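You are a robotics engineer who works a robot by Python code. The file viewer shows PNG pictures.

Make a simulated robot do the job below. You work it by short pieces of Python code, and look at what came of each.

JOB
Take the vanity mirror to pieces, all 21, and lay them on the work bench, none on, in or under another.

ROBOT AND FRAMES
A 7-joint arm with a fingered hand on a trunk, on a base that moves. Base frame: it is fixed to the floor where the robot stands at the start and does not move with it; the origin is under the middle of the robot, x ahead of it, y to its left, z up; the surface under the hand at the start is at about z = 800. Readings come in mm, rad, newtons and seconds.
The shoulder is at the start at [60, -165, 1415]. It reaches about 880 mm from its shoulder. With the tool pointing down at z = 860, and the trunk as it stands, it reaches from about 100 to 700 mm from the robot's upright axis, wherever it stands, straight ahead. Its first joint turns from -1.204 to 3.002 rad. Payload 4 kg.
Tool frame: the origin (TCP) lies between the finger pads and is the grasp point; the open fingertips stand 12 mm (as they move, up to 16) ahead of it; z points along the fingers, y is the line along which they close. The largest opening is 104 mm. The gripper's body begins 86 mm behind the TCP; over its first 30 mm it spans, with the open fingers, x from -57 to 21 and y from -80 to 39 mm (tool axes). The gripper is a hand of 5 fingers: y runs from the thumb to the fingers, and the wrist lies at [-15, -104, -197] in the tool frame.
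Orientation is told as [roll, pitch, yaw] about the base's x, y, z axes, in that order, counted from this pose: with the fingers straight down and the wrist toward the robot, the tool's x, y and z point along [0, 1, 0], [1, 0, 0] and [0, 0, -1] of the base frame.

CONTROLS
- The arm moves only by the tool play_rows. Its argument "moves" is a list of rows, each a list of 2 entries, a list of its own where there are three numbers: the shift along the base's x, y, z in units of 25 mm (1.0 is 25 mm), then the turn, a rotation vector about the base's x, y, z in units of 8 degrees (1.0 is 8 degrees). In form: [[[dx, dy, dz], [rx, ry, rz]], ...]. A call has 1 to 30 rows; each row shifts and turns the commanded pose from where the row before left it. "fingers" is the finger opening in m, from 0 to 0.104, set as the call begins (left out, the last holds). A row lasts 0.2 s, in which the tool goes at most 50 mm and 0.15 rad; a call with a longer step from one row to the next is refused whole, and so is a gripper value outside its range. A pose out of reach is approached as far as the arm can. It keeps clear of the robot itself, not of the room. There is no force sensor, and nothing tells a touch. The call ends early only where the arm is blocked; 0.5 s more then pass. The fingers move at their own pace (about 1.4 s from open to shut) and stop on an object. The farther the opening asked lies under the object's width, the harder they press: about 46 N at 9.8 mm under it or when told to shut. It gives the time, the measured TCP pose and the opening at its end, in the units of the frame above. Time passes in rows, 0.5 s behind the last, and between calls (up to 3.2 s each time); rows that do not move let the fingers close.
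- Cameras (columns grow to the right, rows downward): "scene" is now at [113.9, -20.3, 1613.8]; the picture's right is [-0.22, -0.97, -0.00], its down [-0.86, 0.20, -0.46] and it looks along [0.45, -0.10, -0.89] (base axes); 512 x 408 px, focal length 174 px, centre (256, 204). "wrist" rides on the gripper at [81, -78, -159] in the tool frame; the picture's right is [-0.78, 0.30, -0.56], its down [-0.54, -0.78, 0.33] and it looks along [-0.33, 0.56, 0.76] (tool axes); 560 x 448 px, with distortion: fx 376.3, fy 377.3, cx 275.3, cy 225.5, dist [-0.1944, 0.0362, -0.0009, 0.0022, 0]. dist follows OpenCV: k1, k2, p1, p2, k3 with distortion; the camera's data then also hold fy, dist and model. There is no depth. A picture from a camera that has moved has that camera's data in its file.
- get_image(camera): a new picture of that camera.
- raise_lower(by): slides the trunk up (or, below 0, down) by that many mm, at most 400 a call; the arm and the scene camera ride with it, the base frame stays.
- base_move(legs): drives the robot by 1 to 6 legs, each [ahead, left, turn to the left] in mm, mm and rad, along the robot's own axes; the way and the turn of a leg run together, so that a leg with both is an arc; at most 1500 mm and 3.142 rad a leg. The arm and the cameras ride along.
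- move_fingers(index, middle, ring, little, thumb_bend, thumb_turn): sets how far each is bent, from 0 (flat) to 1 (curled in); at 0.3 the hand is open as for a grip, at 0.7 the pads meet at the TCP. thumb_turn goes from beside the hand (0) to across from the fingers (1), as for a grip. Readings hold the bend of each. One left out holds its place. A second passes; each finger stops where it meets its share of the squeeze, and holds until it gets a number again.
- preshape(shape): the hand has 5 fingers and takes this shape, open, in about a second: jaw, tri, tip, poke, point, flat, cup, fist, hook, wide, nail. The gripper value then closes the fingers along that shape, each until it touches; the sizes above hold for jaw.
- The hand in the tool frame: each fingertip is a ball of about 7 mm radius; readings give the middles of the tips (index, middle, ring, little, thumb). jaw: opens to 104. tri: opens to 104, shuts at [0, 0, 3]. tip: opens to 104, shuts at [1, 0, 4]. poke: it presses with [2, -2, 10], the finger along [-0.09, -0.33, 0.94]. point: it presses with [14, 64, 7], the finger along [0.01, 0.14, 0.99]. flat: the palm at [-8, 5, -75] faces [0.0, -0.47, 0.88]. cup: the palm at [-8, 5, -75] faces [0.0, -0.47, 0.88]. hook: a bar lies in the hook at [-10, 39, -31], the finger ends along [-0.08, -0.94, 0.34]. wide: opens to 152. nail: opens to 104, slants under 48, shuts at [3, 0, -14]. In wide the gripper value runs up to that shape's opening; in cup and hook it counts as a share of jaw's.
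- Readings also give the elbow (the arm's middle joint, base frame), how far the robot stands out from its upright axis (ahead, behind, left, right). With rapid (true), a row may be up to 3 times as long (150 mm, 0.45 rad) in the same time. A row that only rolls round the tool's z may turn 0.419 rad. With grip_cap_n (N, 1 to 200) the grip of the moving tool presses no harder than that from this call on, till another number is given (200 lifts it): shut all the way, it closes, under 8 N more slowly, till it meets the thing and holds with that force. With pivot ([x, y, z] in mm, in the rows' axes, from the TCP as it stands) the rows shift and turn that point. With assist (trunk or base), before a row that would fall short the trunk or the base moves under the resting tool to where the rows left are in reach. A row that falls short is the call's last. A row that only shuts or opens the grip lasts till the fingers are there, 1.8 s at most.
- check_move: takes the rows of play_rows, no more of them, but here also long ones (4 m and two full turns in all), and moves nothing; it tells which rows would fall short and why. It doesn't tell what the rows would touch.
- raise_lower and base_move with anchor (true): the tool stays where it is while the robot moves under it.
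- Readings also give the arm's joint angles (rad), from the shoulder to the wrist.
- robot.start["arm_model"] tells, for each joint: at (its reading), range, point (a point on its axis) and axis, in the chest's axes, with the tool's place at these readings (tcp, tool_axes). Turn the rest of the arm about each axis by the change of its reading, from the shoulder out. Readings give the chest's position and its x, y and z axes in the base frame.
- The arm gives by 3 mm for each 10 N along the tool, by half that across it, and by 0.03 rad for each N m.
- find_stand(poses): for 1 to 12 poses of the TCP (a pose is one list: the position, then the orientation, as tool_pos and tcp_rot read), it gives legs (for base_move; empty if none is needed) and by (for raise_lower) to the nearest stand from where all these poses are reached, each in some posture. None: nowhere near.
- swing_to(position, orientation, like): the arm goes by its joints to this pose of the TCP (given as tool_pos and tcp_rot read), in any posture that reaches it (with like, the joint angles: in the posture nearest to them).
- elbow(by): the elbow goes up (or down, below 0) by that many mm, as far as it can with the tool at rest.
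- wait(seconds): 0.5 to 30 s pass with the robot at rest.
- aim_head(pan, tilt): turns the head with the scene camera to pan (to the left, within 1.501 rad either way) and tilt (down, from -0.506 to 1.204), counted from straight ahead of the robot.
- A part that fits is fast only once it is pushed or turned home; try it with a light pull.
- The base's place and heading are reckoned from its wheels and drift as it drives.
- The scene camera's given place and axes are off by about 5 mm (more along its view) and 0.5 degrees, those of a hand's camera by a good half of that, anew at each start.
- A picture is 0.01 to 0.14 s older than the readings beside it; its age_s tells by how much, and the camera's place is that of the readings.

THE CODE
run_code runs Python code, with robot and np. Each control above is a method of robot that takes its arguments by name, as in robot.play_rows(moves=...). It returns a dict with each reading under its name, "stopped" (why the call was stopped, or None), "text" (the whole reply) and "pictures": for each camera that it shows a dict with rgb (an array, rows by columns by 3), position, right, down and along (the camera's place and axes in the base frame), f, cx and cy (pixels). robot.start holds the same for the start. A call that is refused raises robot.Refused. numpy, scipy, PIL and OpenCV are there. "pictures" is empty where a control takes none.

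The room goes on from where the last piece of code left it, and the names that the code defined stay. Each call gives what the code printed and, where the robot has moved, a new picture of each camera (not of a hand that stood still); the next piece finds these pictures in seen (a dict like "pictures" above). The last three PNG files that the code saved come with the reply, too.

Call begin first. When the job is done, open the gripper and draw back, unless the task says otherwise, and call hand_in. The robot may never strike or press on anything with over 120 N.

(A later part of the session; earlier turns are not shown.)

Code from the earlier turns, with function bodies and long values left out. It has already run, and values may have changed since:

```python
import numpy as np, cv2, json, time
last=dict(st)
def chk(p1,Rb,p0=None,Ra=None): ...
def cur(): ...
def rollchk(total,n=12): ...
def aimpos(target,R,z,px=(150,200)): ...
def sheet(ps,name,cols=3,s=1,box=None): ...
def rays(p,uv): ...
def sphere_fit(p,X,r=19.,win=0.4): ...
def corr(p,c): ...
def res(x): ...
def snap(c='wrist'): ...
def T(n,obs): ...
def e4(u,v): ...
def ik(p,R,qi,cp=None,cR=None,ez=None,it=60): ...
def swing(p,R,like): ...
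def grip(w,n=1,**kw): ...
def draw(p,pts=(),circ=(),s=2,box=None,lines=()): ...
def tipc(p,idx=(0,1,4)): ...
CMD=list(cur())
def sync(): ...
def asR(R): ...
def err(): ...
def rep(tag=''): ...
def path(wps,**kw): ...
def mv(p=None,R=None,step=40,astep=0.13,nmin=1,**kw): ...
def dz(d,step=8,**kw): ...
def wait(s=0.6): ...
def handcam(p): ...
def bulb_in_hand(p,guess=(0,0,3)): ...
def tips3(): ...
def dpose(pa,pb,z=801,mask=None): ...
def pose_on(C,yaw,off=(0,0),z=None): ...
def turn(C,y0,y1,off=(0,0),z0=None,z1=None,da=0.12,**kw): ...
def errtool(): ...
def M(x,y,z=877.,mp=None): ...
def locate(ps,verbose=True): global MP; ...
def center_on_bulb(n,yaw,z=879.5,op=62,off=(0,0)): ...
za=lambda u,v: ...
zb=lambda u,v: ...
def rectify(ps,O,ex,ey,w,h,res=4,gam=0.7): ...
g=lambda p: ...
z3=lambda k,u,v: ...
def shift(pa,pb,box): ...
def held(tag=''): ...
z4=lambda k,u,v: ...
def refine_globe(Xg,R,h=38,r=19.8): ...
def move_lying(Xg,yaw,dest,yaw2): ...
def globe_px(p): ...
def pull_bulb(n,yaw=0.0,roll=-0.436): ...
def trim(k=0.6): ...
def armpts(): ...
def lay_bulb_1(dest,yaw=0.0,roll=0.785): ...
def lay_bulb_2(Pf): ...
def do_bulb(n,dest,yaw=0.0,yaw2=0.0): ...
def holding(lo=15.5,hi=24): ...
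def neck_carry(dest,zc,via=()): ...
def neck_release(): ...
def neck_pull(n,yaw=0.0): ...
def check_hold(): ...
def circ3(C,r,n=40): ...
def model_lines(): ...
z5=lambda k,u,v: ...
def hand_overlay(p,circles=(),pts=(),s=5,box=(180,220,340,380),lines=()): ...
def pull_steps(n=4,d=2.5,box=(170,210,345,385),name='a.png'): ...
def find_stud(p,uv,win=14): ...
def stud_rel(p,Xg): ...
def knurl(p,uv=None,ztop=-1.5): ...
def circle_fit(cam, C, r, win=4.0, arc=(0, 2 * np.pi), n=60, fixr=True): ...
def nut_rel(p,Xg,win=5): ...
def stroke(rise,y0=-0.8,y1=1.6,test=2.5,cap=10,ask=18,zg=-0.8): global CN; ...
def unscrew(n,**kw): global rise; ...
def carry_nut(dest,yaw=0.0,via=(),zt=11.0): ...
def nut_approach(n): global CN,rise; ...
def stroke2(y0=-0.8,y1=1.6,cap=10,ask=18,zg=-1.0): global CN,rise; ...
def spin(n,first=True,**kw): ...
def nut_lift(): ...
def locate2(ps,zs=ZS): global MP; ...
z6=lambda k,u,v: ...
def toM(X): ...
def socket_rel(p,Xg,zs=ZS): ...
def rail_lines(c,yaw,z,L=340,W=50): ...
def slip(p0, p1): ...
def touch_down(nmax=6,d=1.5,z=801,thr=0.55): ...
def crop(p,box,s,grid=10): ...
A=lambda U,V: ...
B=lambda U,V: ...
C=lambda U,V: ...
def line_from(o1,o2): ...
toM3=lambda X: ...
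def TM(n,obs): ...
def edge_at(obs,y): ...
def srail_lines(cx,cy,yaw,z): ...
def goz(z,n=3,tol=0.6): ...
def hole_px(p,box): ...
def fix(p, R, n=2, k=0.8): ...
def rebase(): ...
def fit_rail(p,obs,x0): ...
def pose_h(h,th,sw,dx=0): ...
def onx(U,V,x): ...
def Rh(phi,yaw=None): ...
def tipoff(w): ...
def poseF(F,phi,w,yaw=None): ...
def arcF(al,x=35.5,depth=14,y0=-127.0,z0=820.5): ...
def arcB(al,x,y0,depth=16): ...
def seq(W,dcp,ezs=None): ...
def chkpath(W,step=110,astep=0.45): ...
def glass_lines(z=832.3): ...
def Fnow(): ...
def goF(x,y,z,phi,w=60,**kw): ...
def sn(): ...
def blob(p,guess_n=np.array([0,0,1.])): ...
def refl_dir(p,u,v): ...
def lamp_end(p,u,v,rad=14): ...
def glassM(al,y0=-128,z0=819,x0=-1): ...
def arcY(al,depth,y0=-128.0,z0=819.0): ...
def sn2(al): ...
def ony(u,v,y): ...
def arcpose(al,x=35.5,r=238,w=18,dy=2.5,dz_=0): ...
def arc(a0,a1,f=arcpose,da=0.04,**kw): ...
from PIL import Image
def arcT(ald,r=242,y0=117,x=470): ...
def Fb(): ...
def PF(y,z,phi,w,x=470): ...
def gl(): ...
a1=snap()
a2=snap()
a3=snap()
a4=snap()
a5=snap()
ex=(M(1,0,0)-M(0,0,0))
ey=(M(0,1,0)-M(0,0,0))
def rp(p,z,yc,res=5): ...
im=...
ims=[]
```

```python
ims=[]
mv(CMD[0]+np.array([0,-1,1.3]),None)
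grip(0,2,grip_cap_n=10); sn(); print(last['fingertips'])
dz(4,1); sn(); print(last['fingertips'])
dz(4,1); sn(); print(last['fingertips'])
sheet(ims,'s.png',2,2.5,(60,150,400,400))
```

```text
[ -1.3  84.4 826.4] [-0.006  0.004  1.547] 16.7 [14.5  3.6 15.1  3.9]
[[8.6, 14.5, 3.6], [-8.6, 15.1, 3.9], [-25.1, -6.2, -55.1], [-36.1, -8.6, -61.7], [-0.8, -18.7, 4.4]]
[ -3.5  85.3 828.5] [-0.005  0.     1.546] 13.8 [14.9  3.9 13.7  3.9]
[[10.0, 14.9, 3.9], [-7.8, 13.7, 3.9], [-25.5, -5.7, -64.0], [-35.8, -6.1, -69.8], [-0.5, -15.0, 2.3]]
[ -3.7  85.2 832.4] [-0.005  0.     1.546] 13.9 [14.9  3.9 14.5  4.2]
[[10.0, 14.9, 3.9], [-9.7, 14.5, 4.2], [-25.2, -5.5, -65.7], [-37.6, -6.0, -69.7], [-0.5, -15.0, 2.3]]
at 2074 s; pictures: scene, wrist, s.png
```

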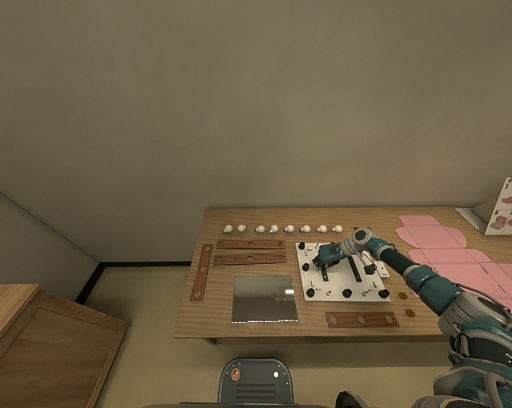

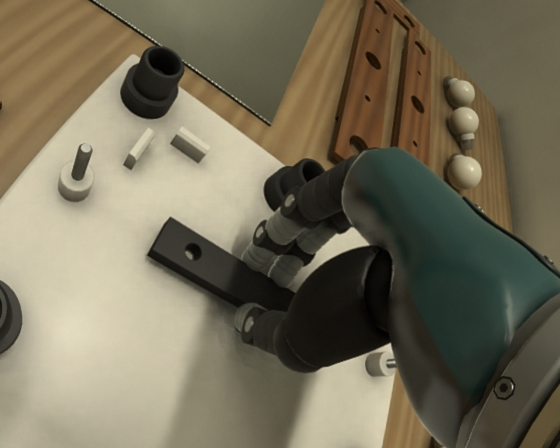

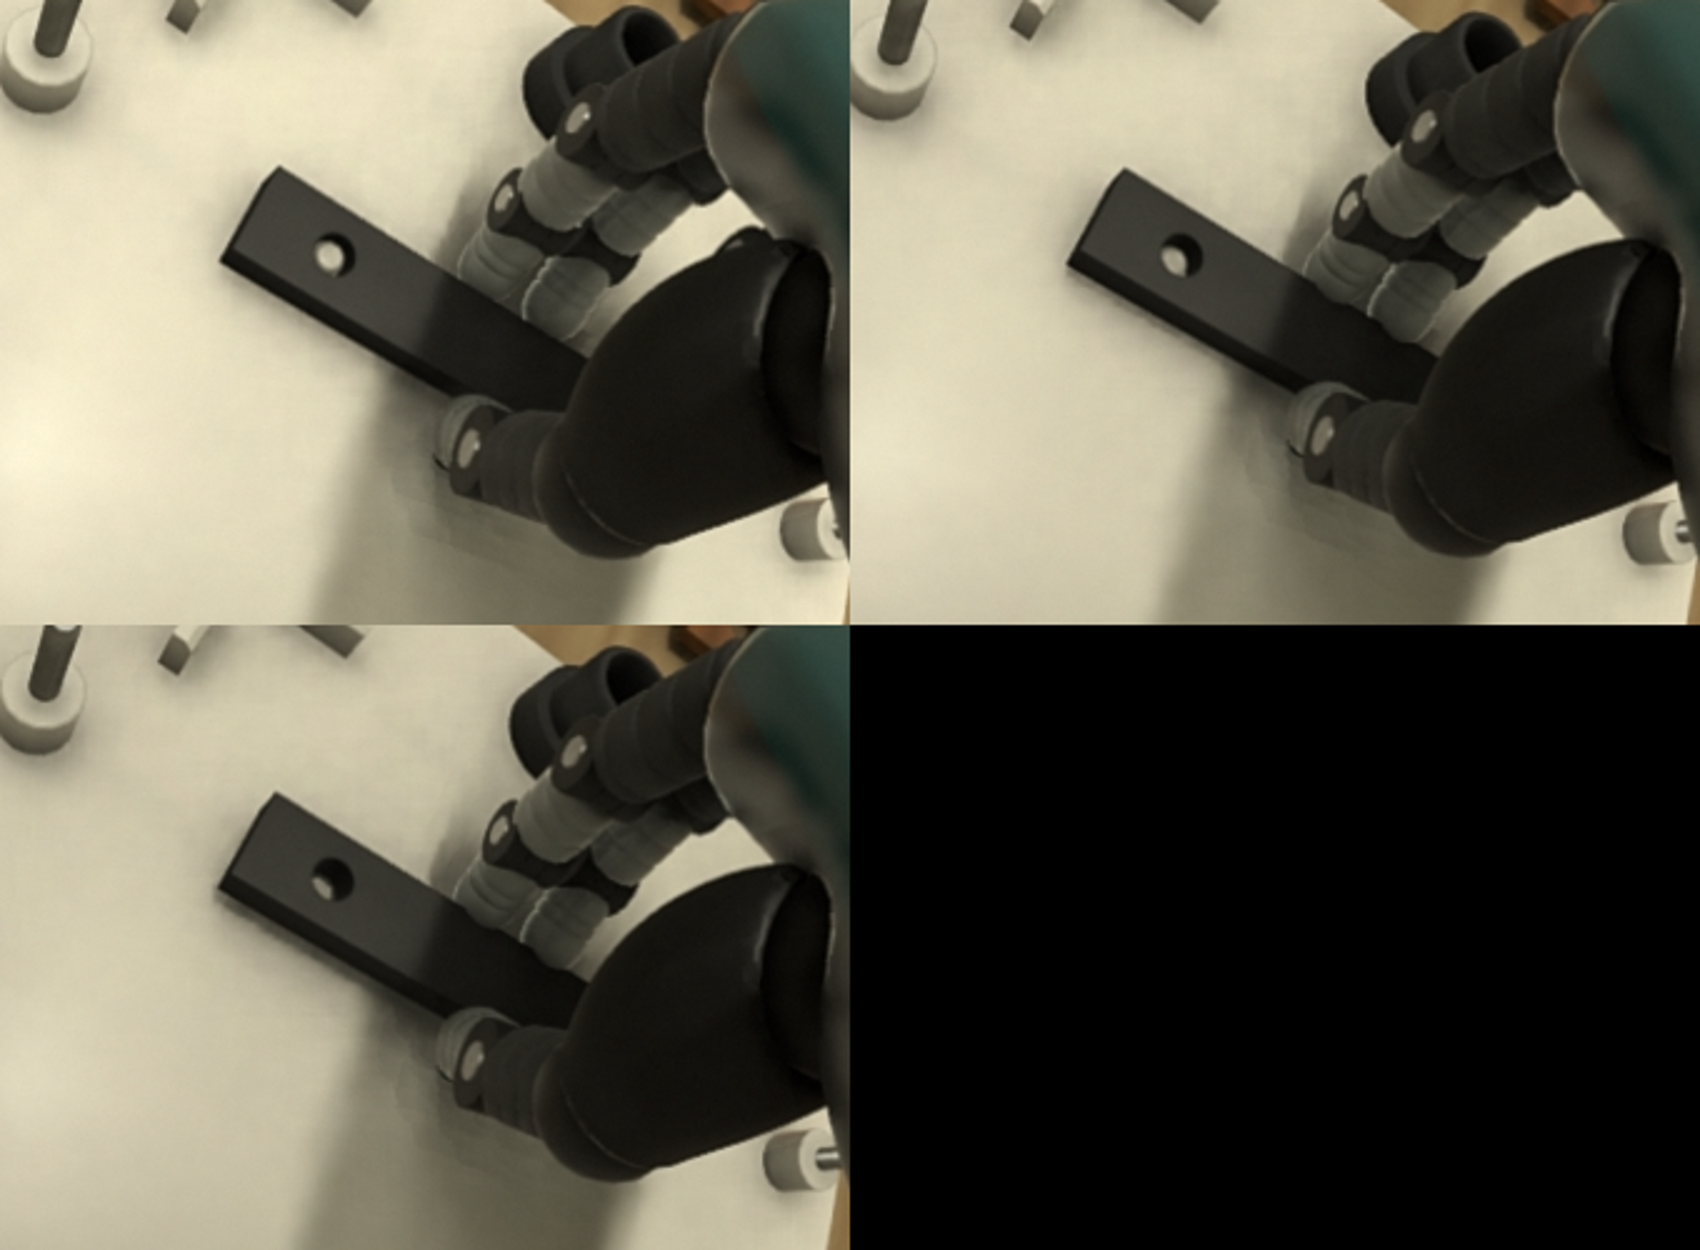

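```python
ims=[]
dz(6,1.5); sn(); print(last['fingertips'])
wait(3); sn(); print(last['fingertips'])
sheet(ims,'s.png',2,4,(120,190,340,370))
```

```text
[ -1.8  84.8 839.3] [-0.005  0.     1.546] 13.9 [14.9  3.9 14.5  4.2]
[[10.0, 14.9, 3.9], [-9.7, 14.5, 4.2], [-25.2, -5.5, -65.7], [-37.6, -6.0, -69.7], [-0.5, -15.0, 2.3]]
[ -0.5  84.  839.2] [-0.005  0.     1.546] 13.9 [13.1  4.  14.5  4.2]
[[7.6, 13.1, 4.0], [-9.7, 14.5, 4.2], [-25.2, -5.5, -65.7], [-37.6, -6.0, -69.7], [-0.9, -17.3, 3.4]]
at 2078 s; pictures: scene, wrist, s.png
```

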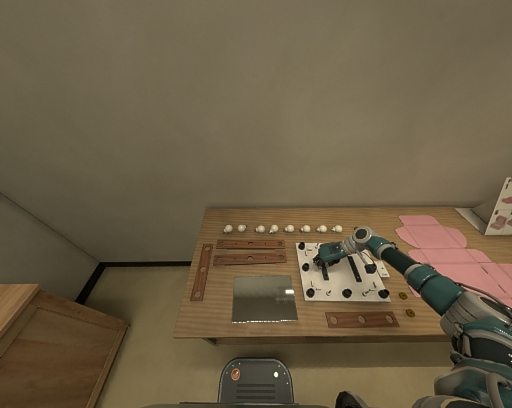

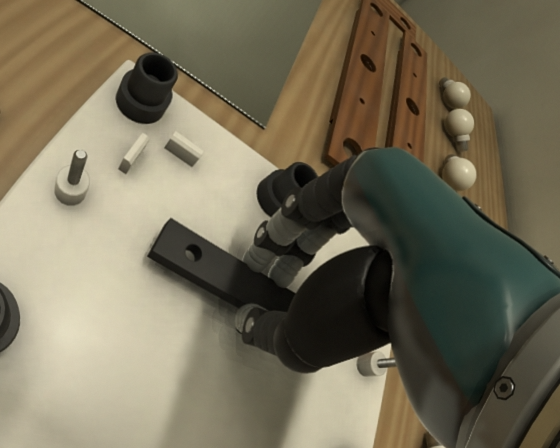

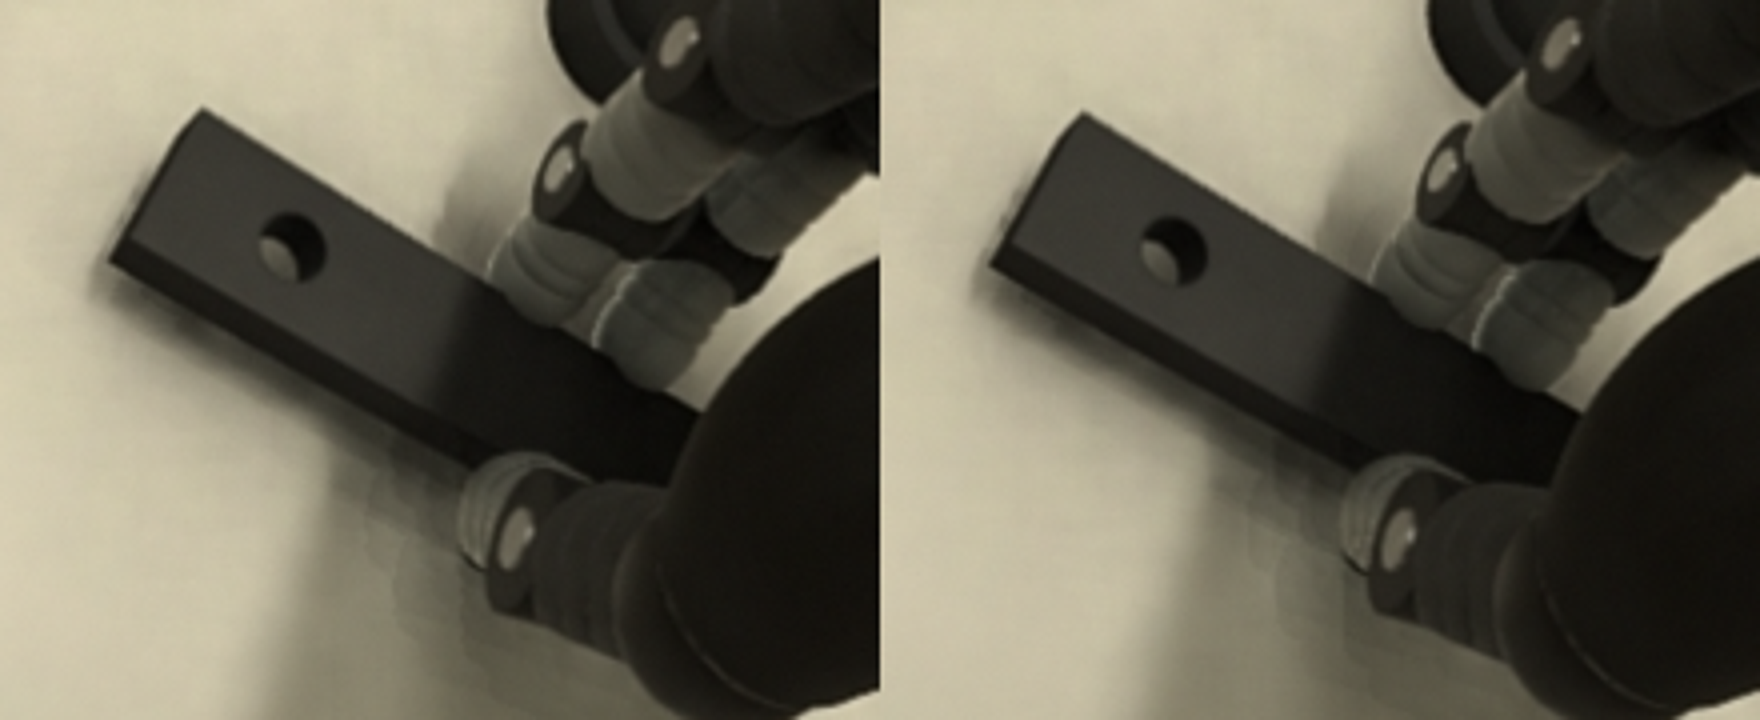

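```python
ims=[]
tgt=np.array([520,420,824.])
print(chk(tgt,Rh(0,0))['text'][:100])
p0=CMD[0].copy()
path([(np.array([p0[0],p0[1],882]),None,dict(step=8)),(np.array([575,130,882]),Rh(0,0),dict(step=16))]); sn()
path([(np.array([570,190,845]),None,dict(step=16)),(np.array([520,420,845]),None,dict(step=18)),(tgt,None,dict(step=6))]); sn(); rep()
sheet(ims,'s.png',2,1.6)
```

```text
every row is in reach
fingertips at the last pose, as now bent (base frame): [[627.0, 238.0, 819.0],
[-11.8 245.8 879.9] [ 0.    -0.002  1.566] 13.9 [13.1  4.  14.5  4.2]
[-75.  534.7 819.7] [ 0.    -0.002  1.566] 13.9 [13.1  4.  14.5  4.2]
 p [516.5 420.4 823.8] rpy [ 0.    -0.002  1.566] err [-3.5  0.4 -0.2] [ 0.002 -0.    -0.005] op 13.9 q [ 0.68  0.22 -1.36  1.37  1.08 -0.81 -0.61] ez 1097.4
at 2087 s; pictures: scene, wrist, s.png
```

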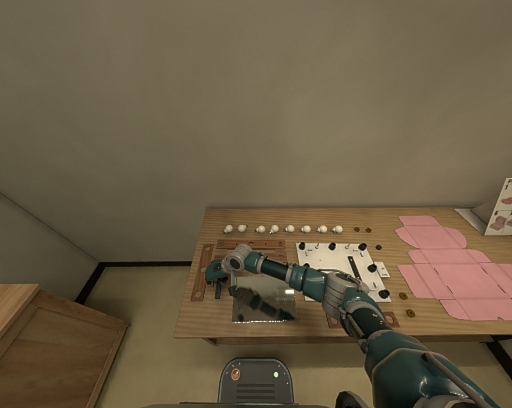

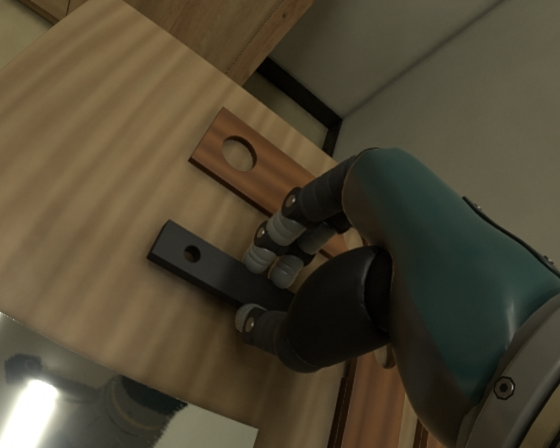

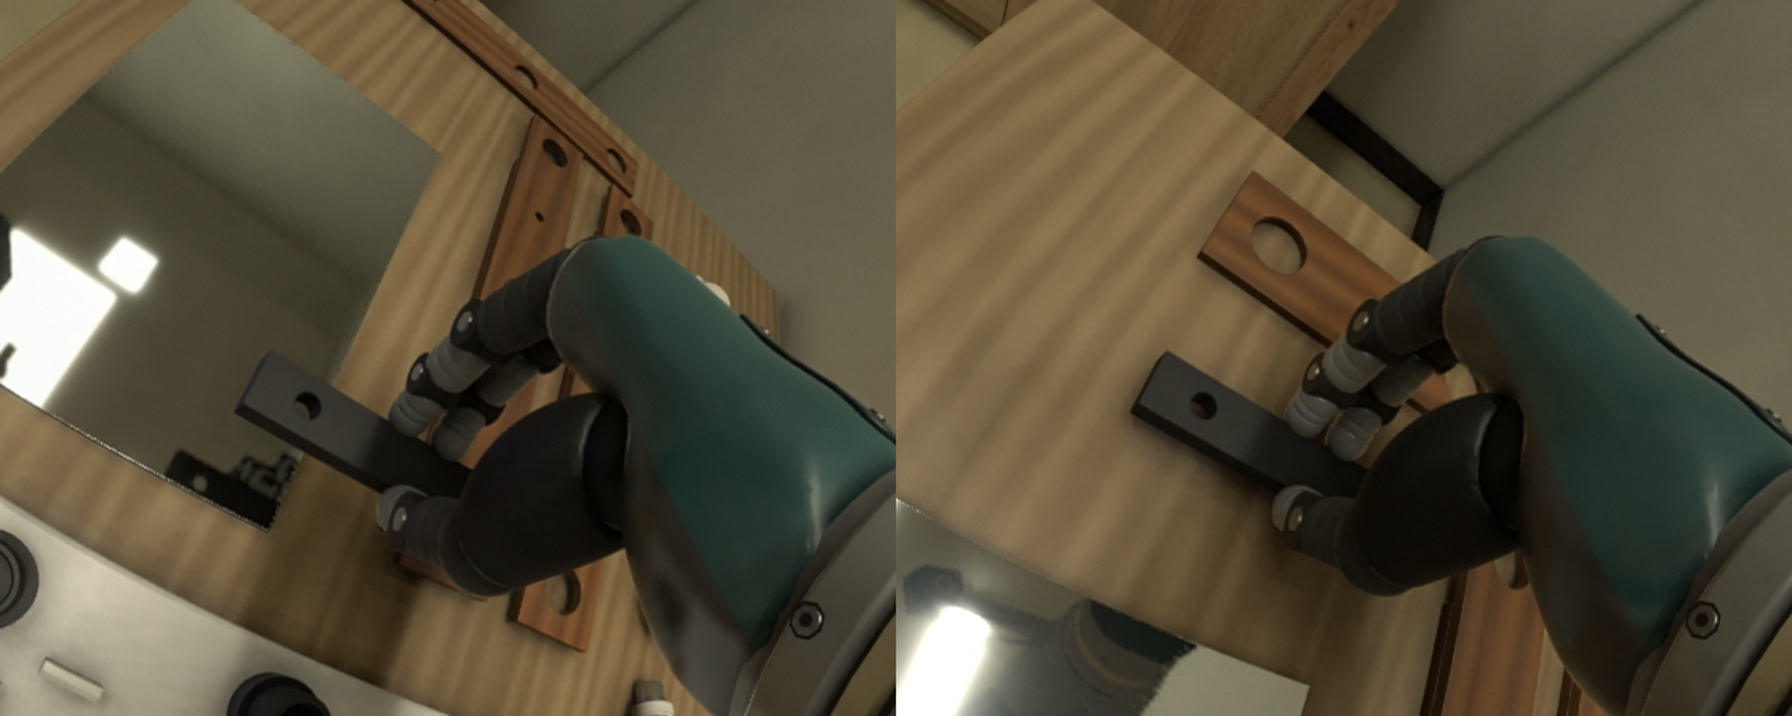

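```python
ims=[]
mv(np.array([520,420,813.3]),None,step=2.5); sn(); rep()
grip(32,3); wait(0.5)
dz(25,5); sn()
path([(np.array([520,420,920]),None,dict(step=30)),(M(-1.5,-70,920),Rh(0.0),dict(step=40))],fingers=0.036); 
mv(M(-1.5,-70,841),Rh(0.0),step=15)
fix(M(-1.5,-70,841),Rh(0.0)); sn(); print(toM3(cur()[0]),last['fingertips']); rep()
sheet(ims,'s.png',2,1.6)
```

```text
[-75.5 535.8 809.5] [ 0.    -0.002  1.566] 13.9 [13.1  4.  14.5  4.2]
 p [516.  421.5 813.6] rpy [ 0.    -0.002  1.566] err [-4.   1.5  0.3] [ 0.002 -0.    -0.005] op 13.9 q [ 0.67  0.21 -1.37  1.33  1.09 -0.79 -0.64] ez 1096.2
[-76.2 544.3 834.6] [ 0.    -0.002  1.566] 31.6 [23.2  5.  22.8  3.9]
[ -1.9 -44.8 838.6] [ 0.002 -0.007  1.546] 35.0 [24.7  3.6 24.3  4.6]
[ -1.7 -69.4 842.5] [[9.4, 24.7, 3.6], [-8.7, 24.3, 4.6], [-24.9, -6.6, -55.4], [-35.8, -8.2, -62.2], [0.4, -25.6, 3.0]]
 p [ 577.7 -171.3  842.5] rpy [ 0.002 -0.007  1.546] err [-1.7  1.2  0.3] [ 0.001 -0.    -0.008] op 35.0 q [ 0.73  0.86 -0.96  0.6   1.95 -1.4  -2.13] ez 1192.9
at 2100 s; pictures: scene, wrist, s.png
```

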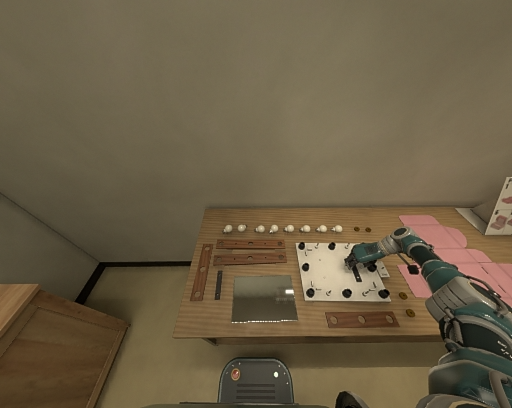

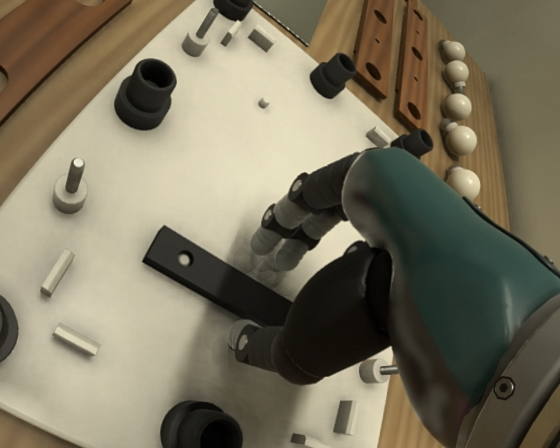

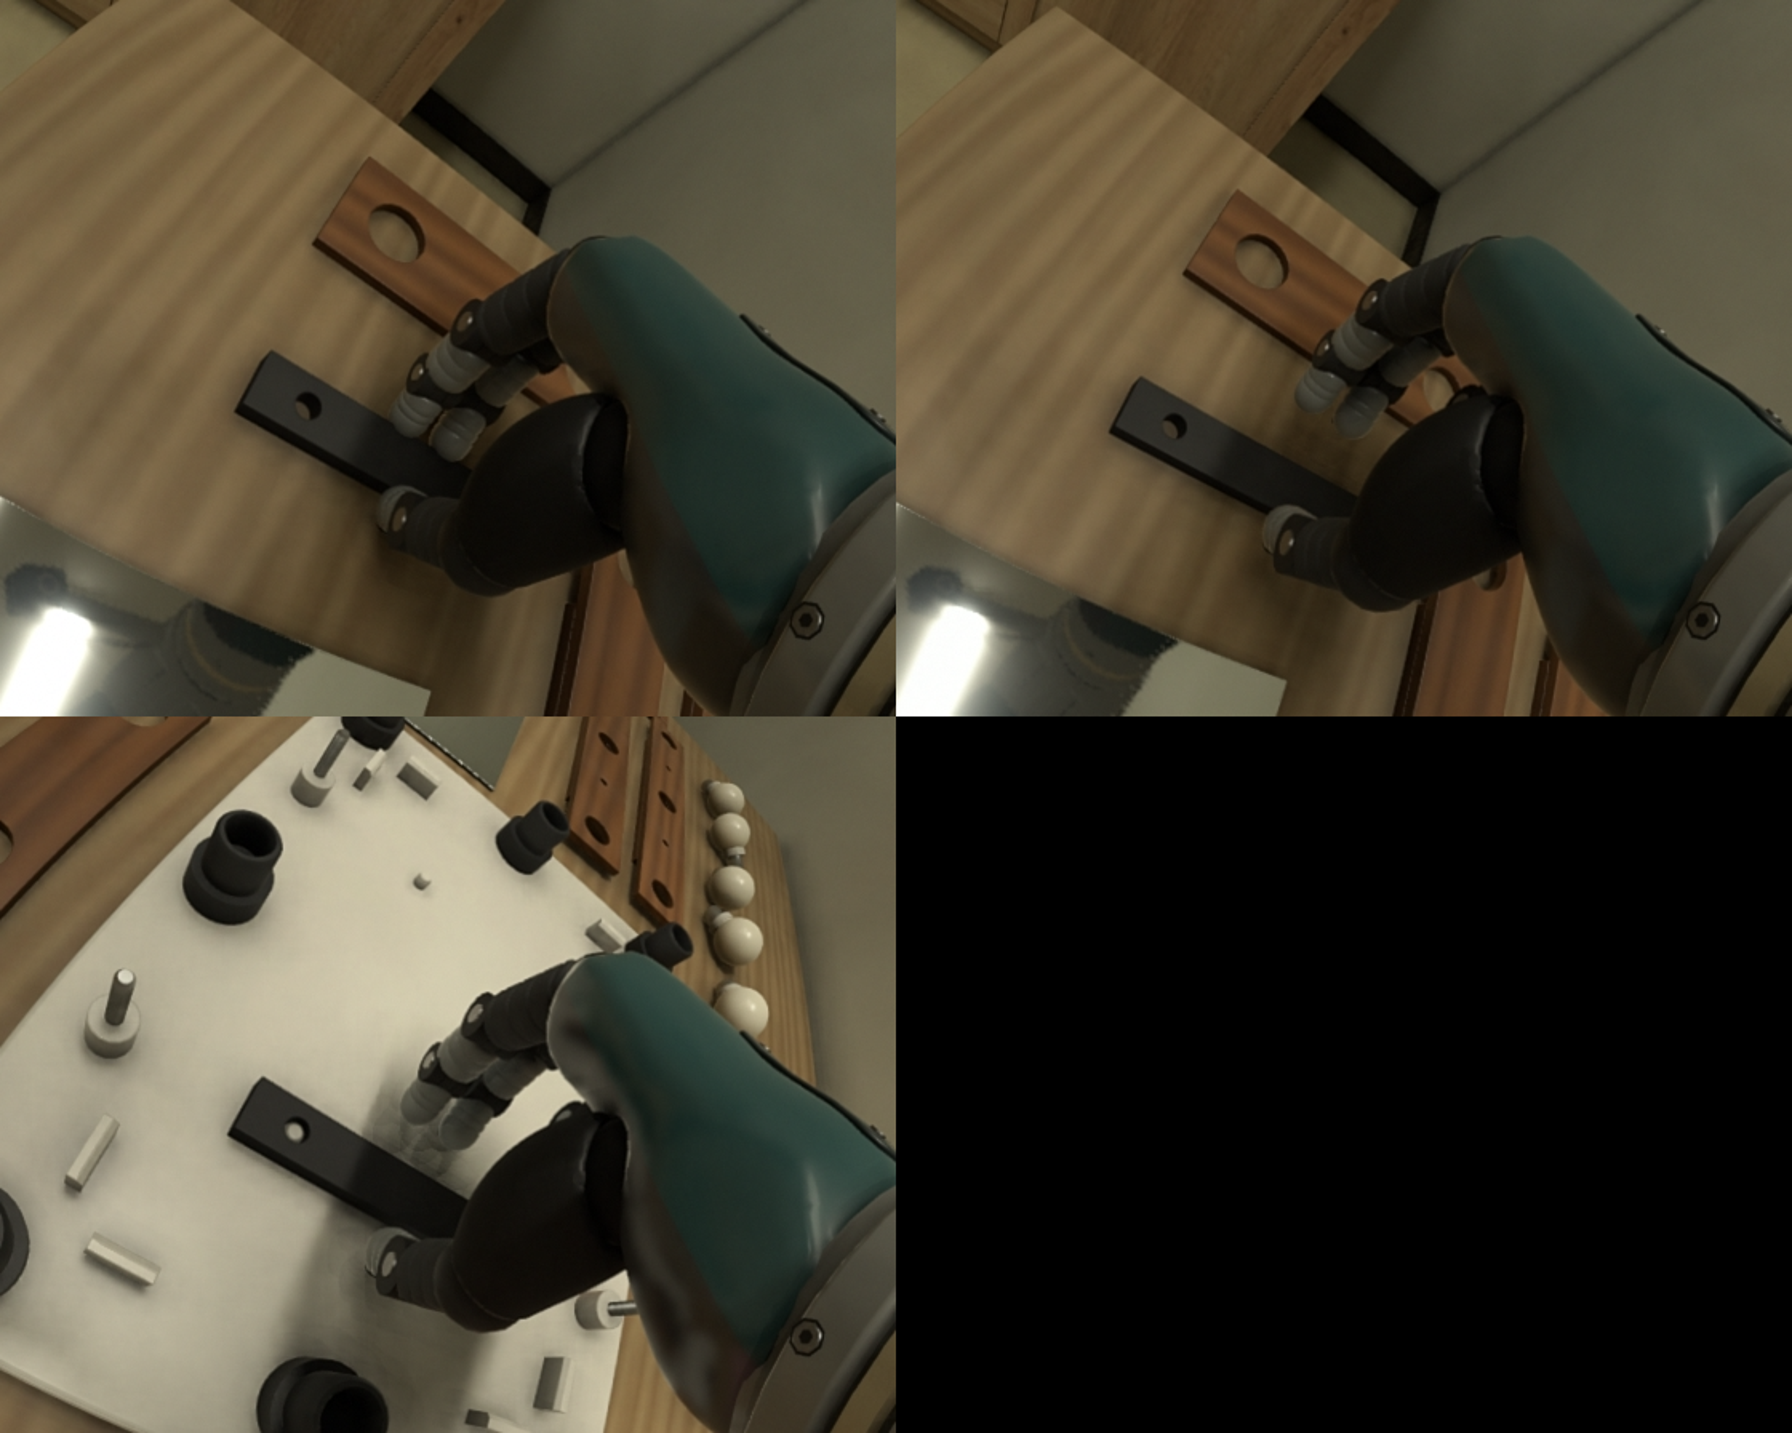

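```python
ims=[]
print(chkpath([(M(-1.5,-70,828),Rh(0.0)),(M(-1.5,-70,882),Rh(0.0)),(np.array([575,130,882]),Rh(0,0)),(np.array([400,470,850]),Rh(0,-np.pi/2)),(np.array([400,470,813]),Rh(0,-np.pi/2))]))
dz(-8,2)
pb=touch_down(nmax=5,d=1.5,z=818.5); sn(); print(toM3(cur()[0]),(cur()[0]-CMD[0]).round(1),last['fingertips'])
sheet(ims,'s.png',1,2.5,(60,150,400,400))
```

```text
[1, 2, 5, 9, 10]
every row is in reach
fingertips at the last pose, as now bent (base frame): [[559.0, 309.0, 808.0], [554.0, 292.0, 808.0], [518.0, 288.0, 867.0], [514.0, 277.0, 874.0], [508.0, 318.0, 809.0]]
  832.7 [ 576.7 -172.8  833. ] (array([-0.12, -0.43, -1.6 ]), array([ 0.2, -0.5,  0.6]))
  831.2 [ 577.7 -171.6  829.9] (array([-0.05, -0.55, -1.68]), array([-0.3, -0.3,  0.4]))
  829.7 [ 577.6 -171.5  829.6] (array([-0.2 ,  0.2 , -0.42]), array([-0.5, -0.2, -0.7]))
[ -2.2 -45.  825.7] [ 0.001 -0.007  1.549] 35.1 [24.7  3.6 24.3  4.6]
[ -1.8 -69.5 829.6] [-1.9  1.1 -0.1] [[9.4, 24.7, 3.6], [-8.7, 24.3, 4.6], [-24.9, -6.6, -55.4], [-35.8, -8.2, -62.2], [0.4, -25.6, 3.0]]
at 2102 s; pictures: scene, wrist, s.png
```

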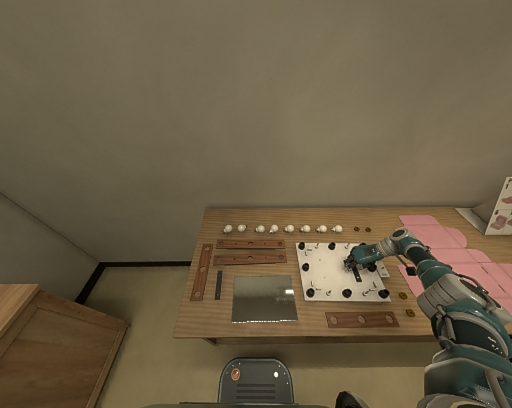

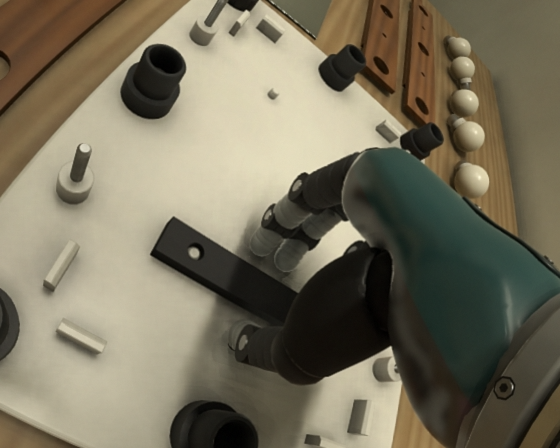

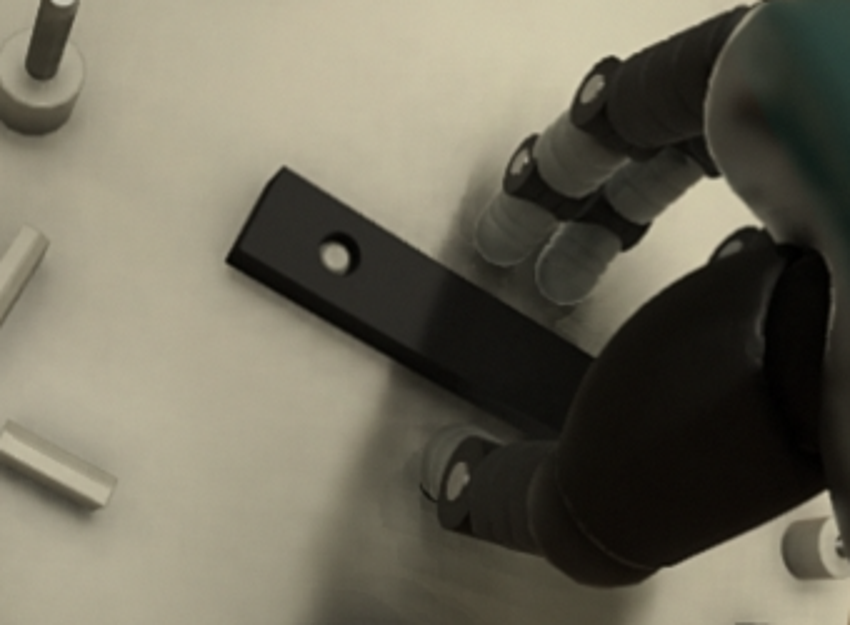

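```python
ims=[]
mv(CMD[0]+np.array([-0.7,0,-0.8]),None)
grip(0,2,grip_cap_n=10); sn()
dz(5,1); sn()
dz(9,1.5); sn()
wait(2); sn(); print(last['fingertips'])
sheet(ims,'s.png',2,3.5,(120,190,340,370))
```

```text
[ -3.1 -54.7 828.7] [ 0.002 -0.001  1.552] 14.0 [16.   4.2 17.5  3.1]
[ -2.1 -54.7 829.7] [ 0.004 -0.003  1.552] 13.9 [16.   4.2 17.5  3.1]
[ -1.5 -52.3 838.1] [ 0.002 -0.003  1.552] 13.8 [16.1  4.  17.5  3.1]
[ -1.8 -52.8 837.6] [ 0.002 -0.006  1.554] 13.7 [16.1  4.  16.5  4.2]
[[8.1, 16.1, 4.0], [-7.7, 16.5, 4.2], [-24.5, -4.7, -66.2], [-37.4, -5.4, -71.7], [-1.5, -13.7, 3.4]]
at 2110 s; pictures: scene, wrist, s.png
```

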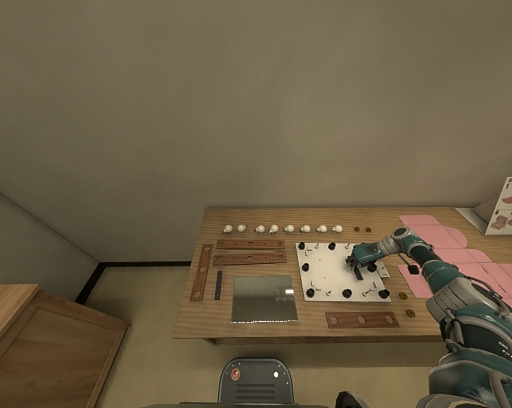

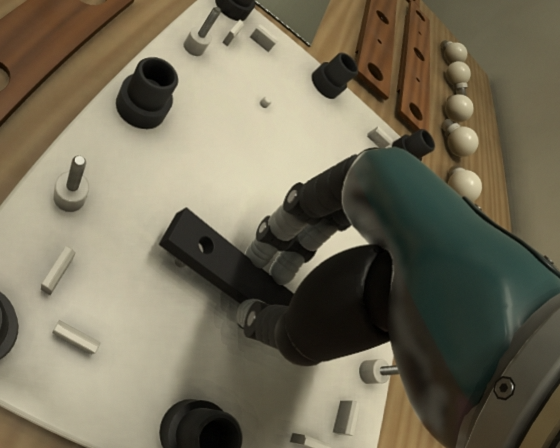

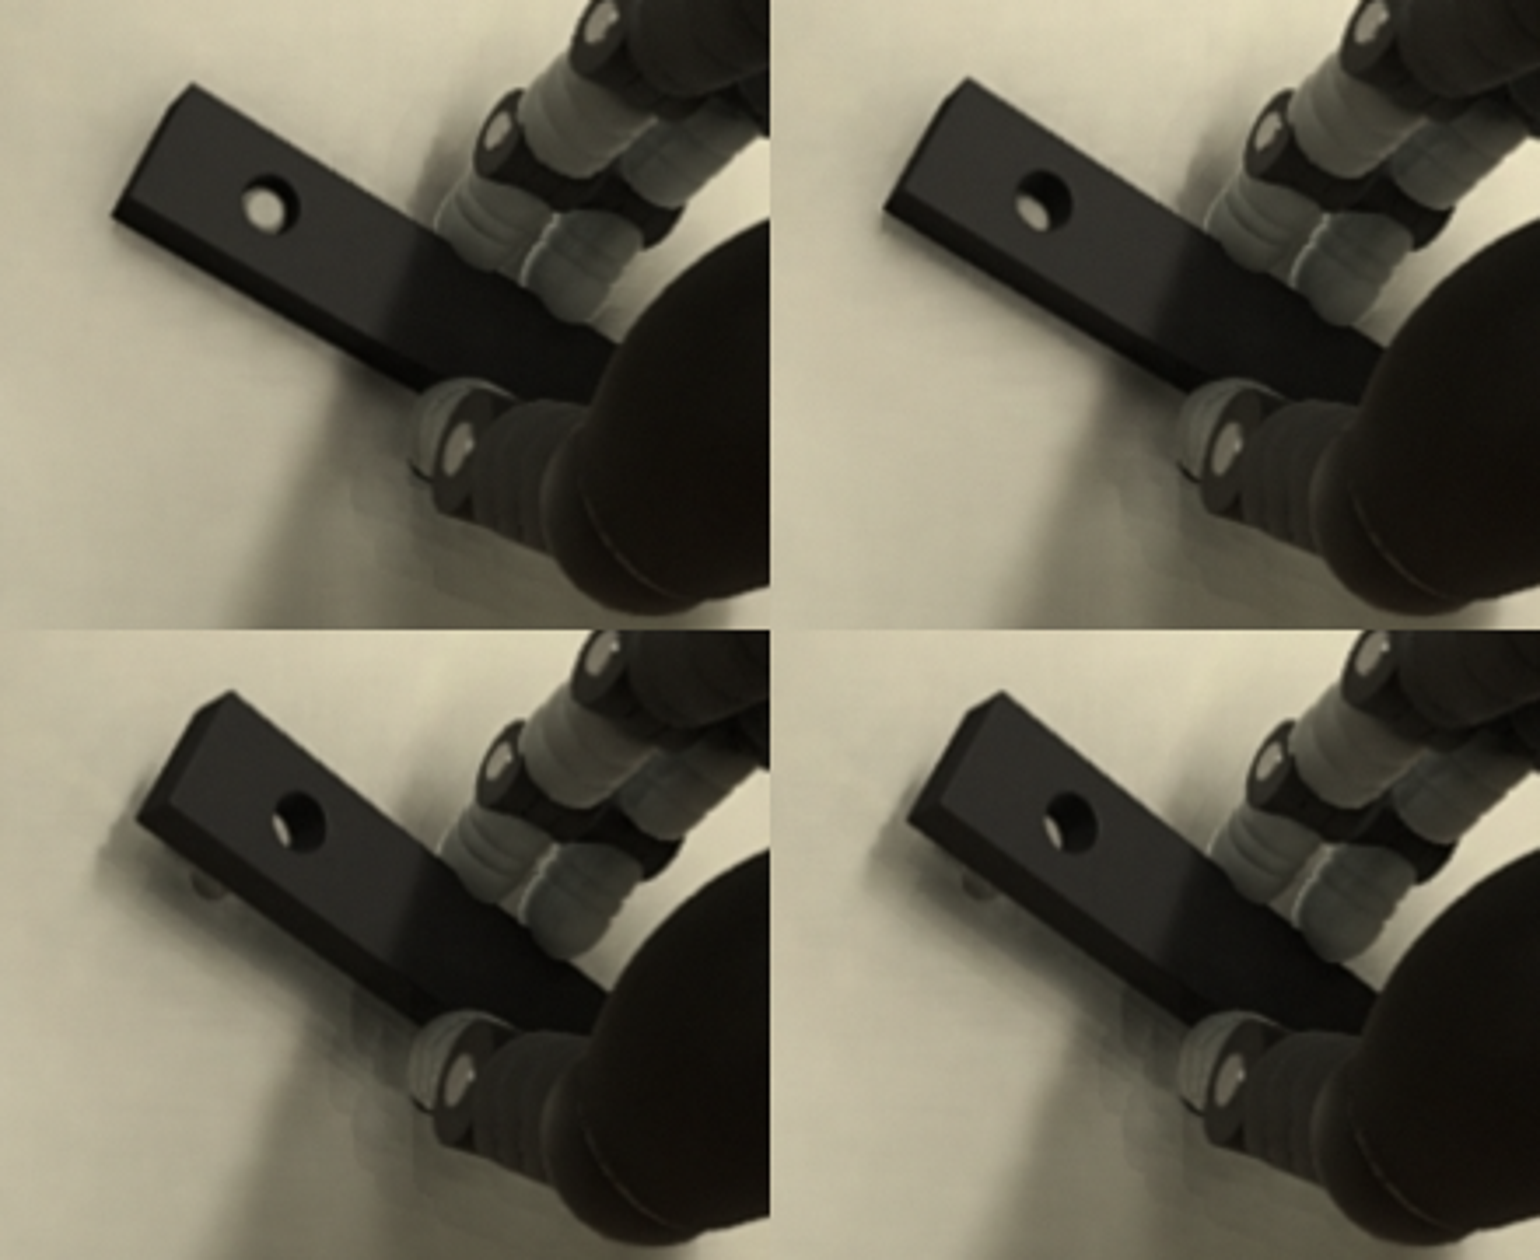

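```python
ims=[]
dz(-7,1.5); sn()
dz(-4,1); sn()
dz(-2,1); sn(); print((cur()[0]-CMD[0]).round(1))
sheet(ims,'s.png',2,3.5,(120,190,340,370))
```

```text
[ -3.  -54.5 832.9] [ 0.002 -0.006  1.555] 13.9 [16.1  4.  16.   3. ]
[ -2.7 -55.2 827.6] [ 0.002 -0.006  1.555] 14.0 [16.1  4.  16.   3. ]
[ -2.3 -54.2 826.5] [ 0.002 -0.004  1.555] 14.3 [16.1  4.  16.   3. ]
[-2.1  0.3  0. ]
at 2114 s; pictures: scene, wrist, s.png
```

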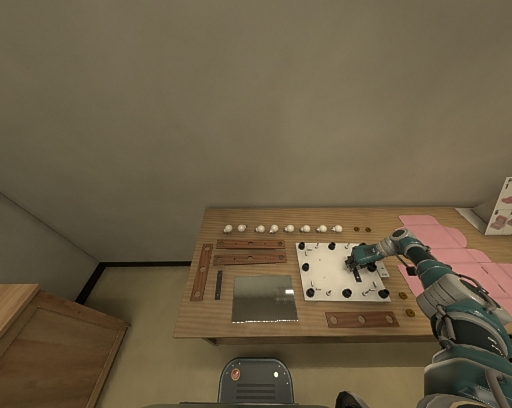

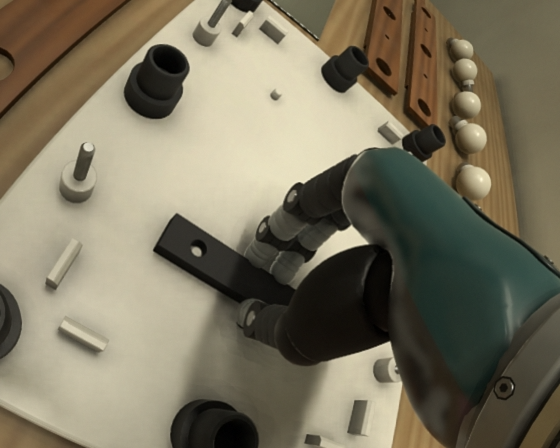

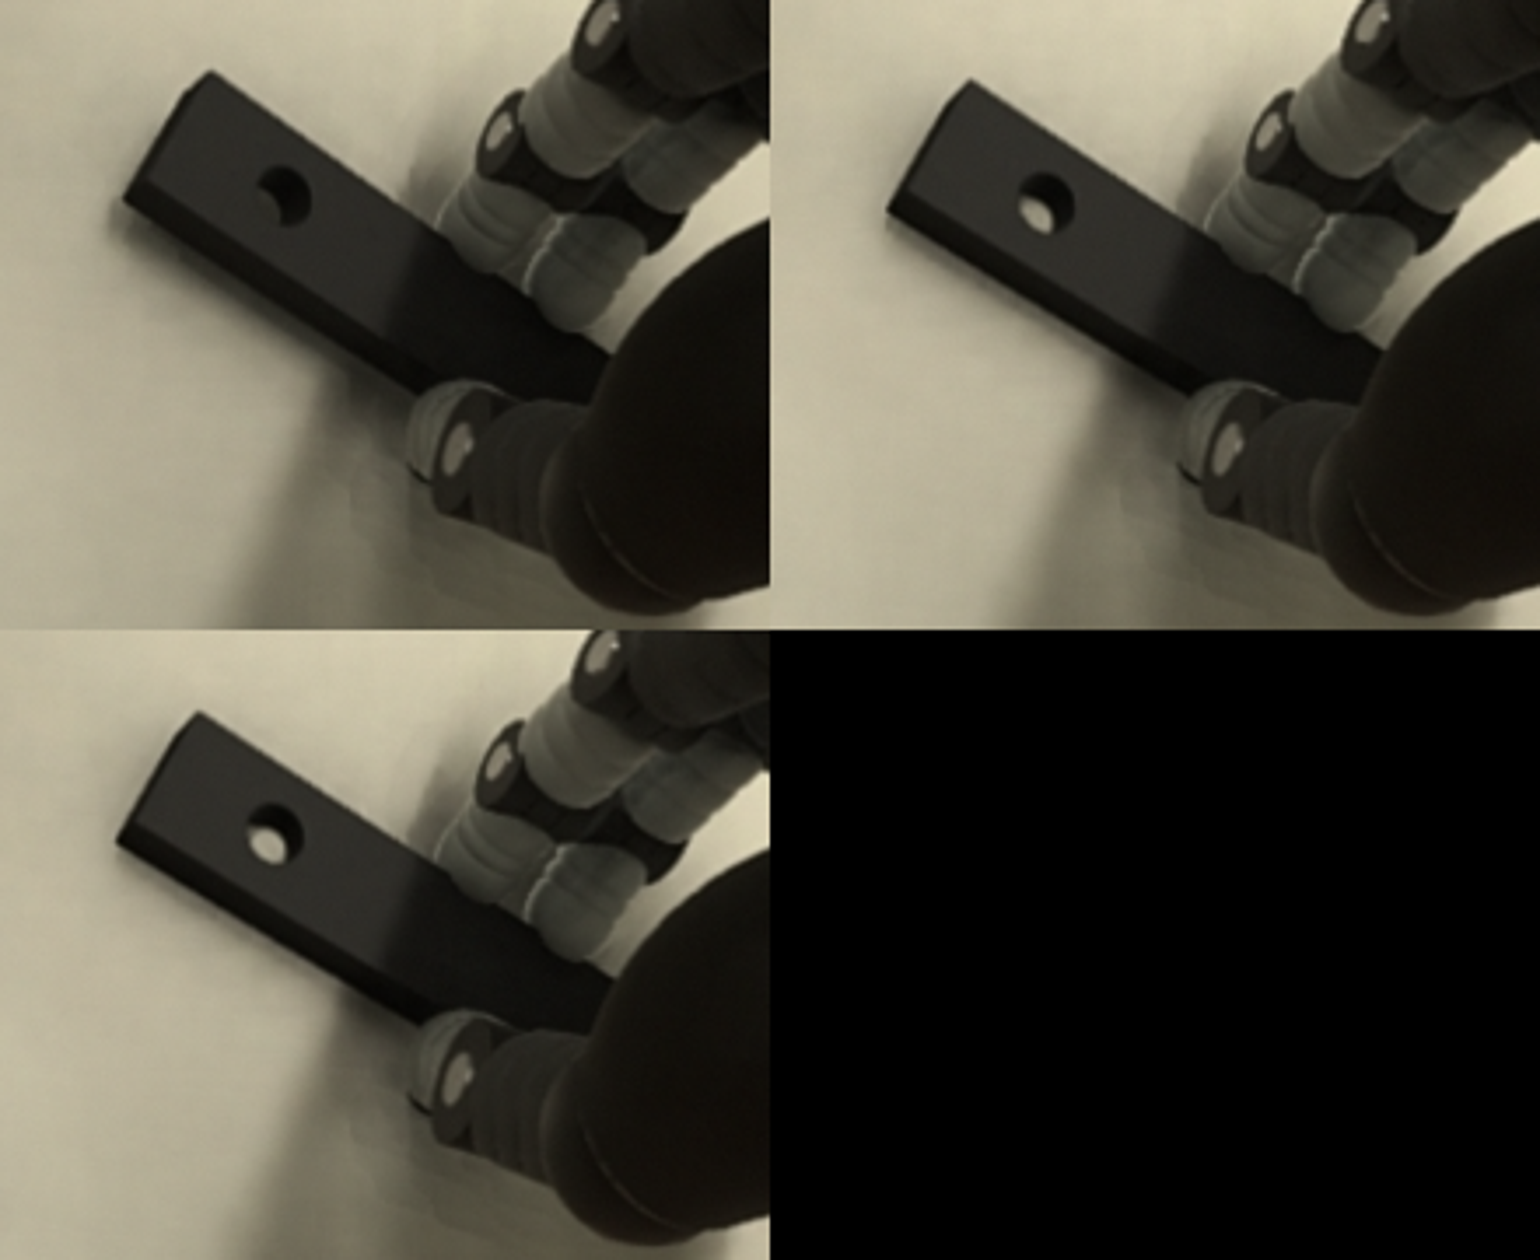

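```python
ims=[]
grip(32,3); wait(0.5)
dz(3,1.5)
mv(CMD[0]+np.array([3.0,1.2,0]),None)
dz(-4.6,1.5); sn(); print(toM3(cur()[0]).round(1),(cur()[0]-CMD[0]).round(1))
grip(0,2,grip_cap_n=10); sn(); print(last['fingertips'])
dz(5,1); sn()
dz(4,1); sn()
sheet(ims,'s.png',2,3.5,(120,190,340,370))
```

```text
[ -0.3 -46.  824.7] [ 0.004 -0.004  1.554] 34.6 [23.7  4.2 23.5  3.5]
[ -0.3 -69.6 828.5] [-2.7 -0.2  0.2]
[  2.  -44.5 825.3] [-0.003 -0.002  1.555] 32.7 [23.7  4.2 23.5  3.5]
[[9.6, 23.7, 4.2], [-9.9, 23.5, 3.5], [-24.9, -7.5, -55.3], [-36.1, -8.7, -62.3], [0.1, -24.5, 2.1]]
[  0.1 -44.8 827.2] [ 0.004 -0.003  1.555] 32.2 [23.7  4.2 23.5  3.5]
[  0.5 -45.3 831.2] [ 0.002 -0.003  1.555] 32.2 [23.7  4.2 23.5  3.5]
at 2128 s; pictures: scene, wrist, s.png
```

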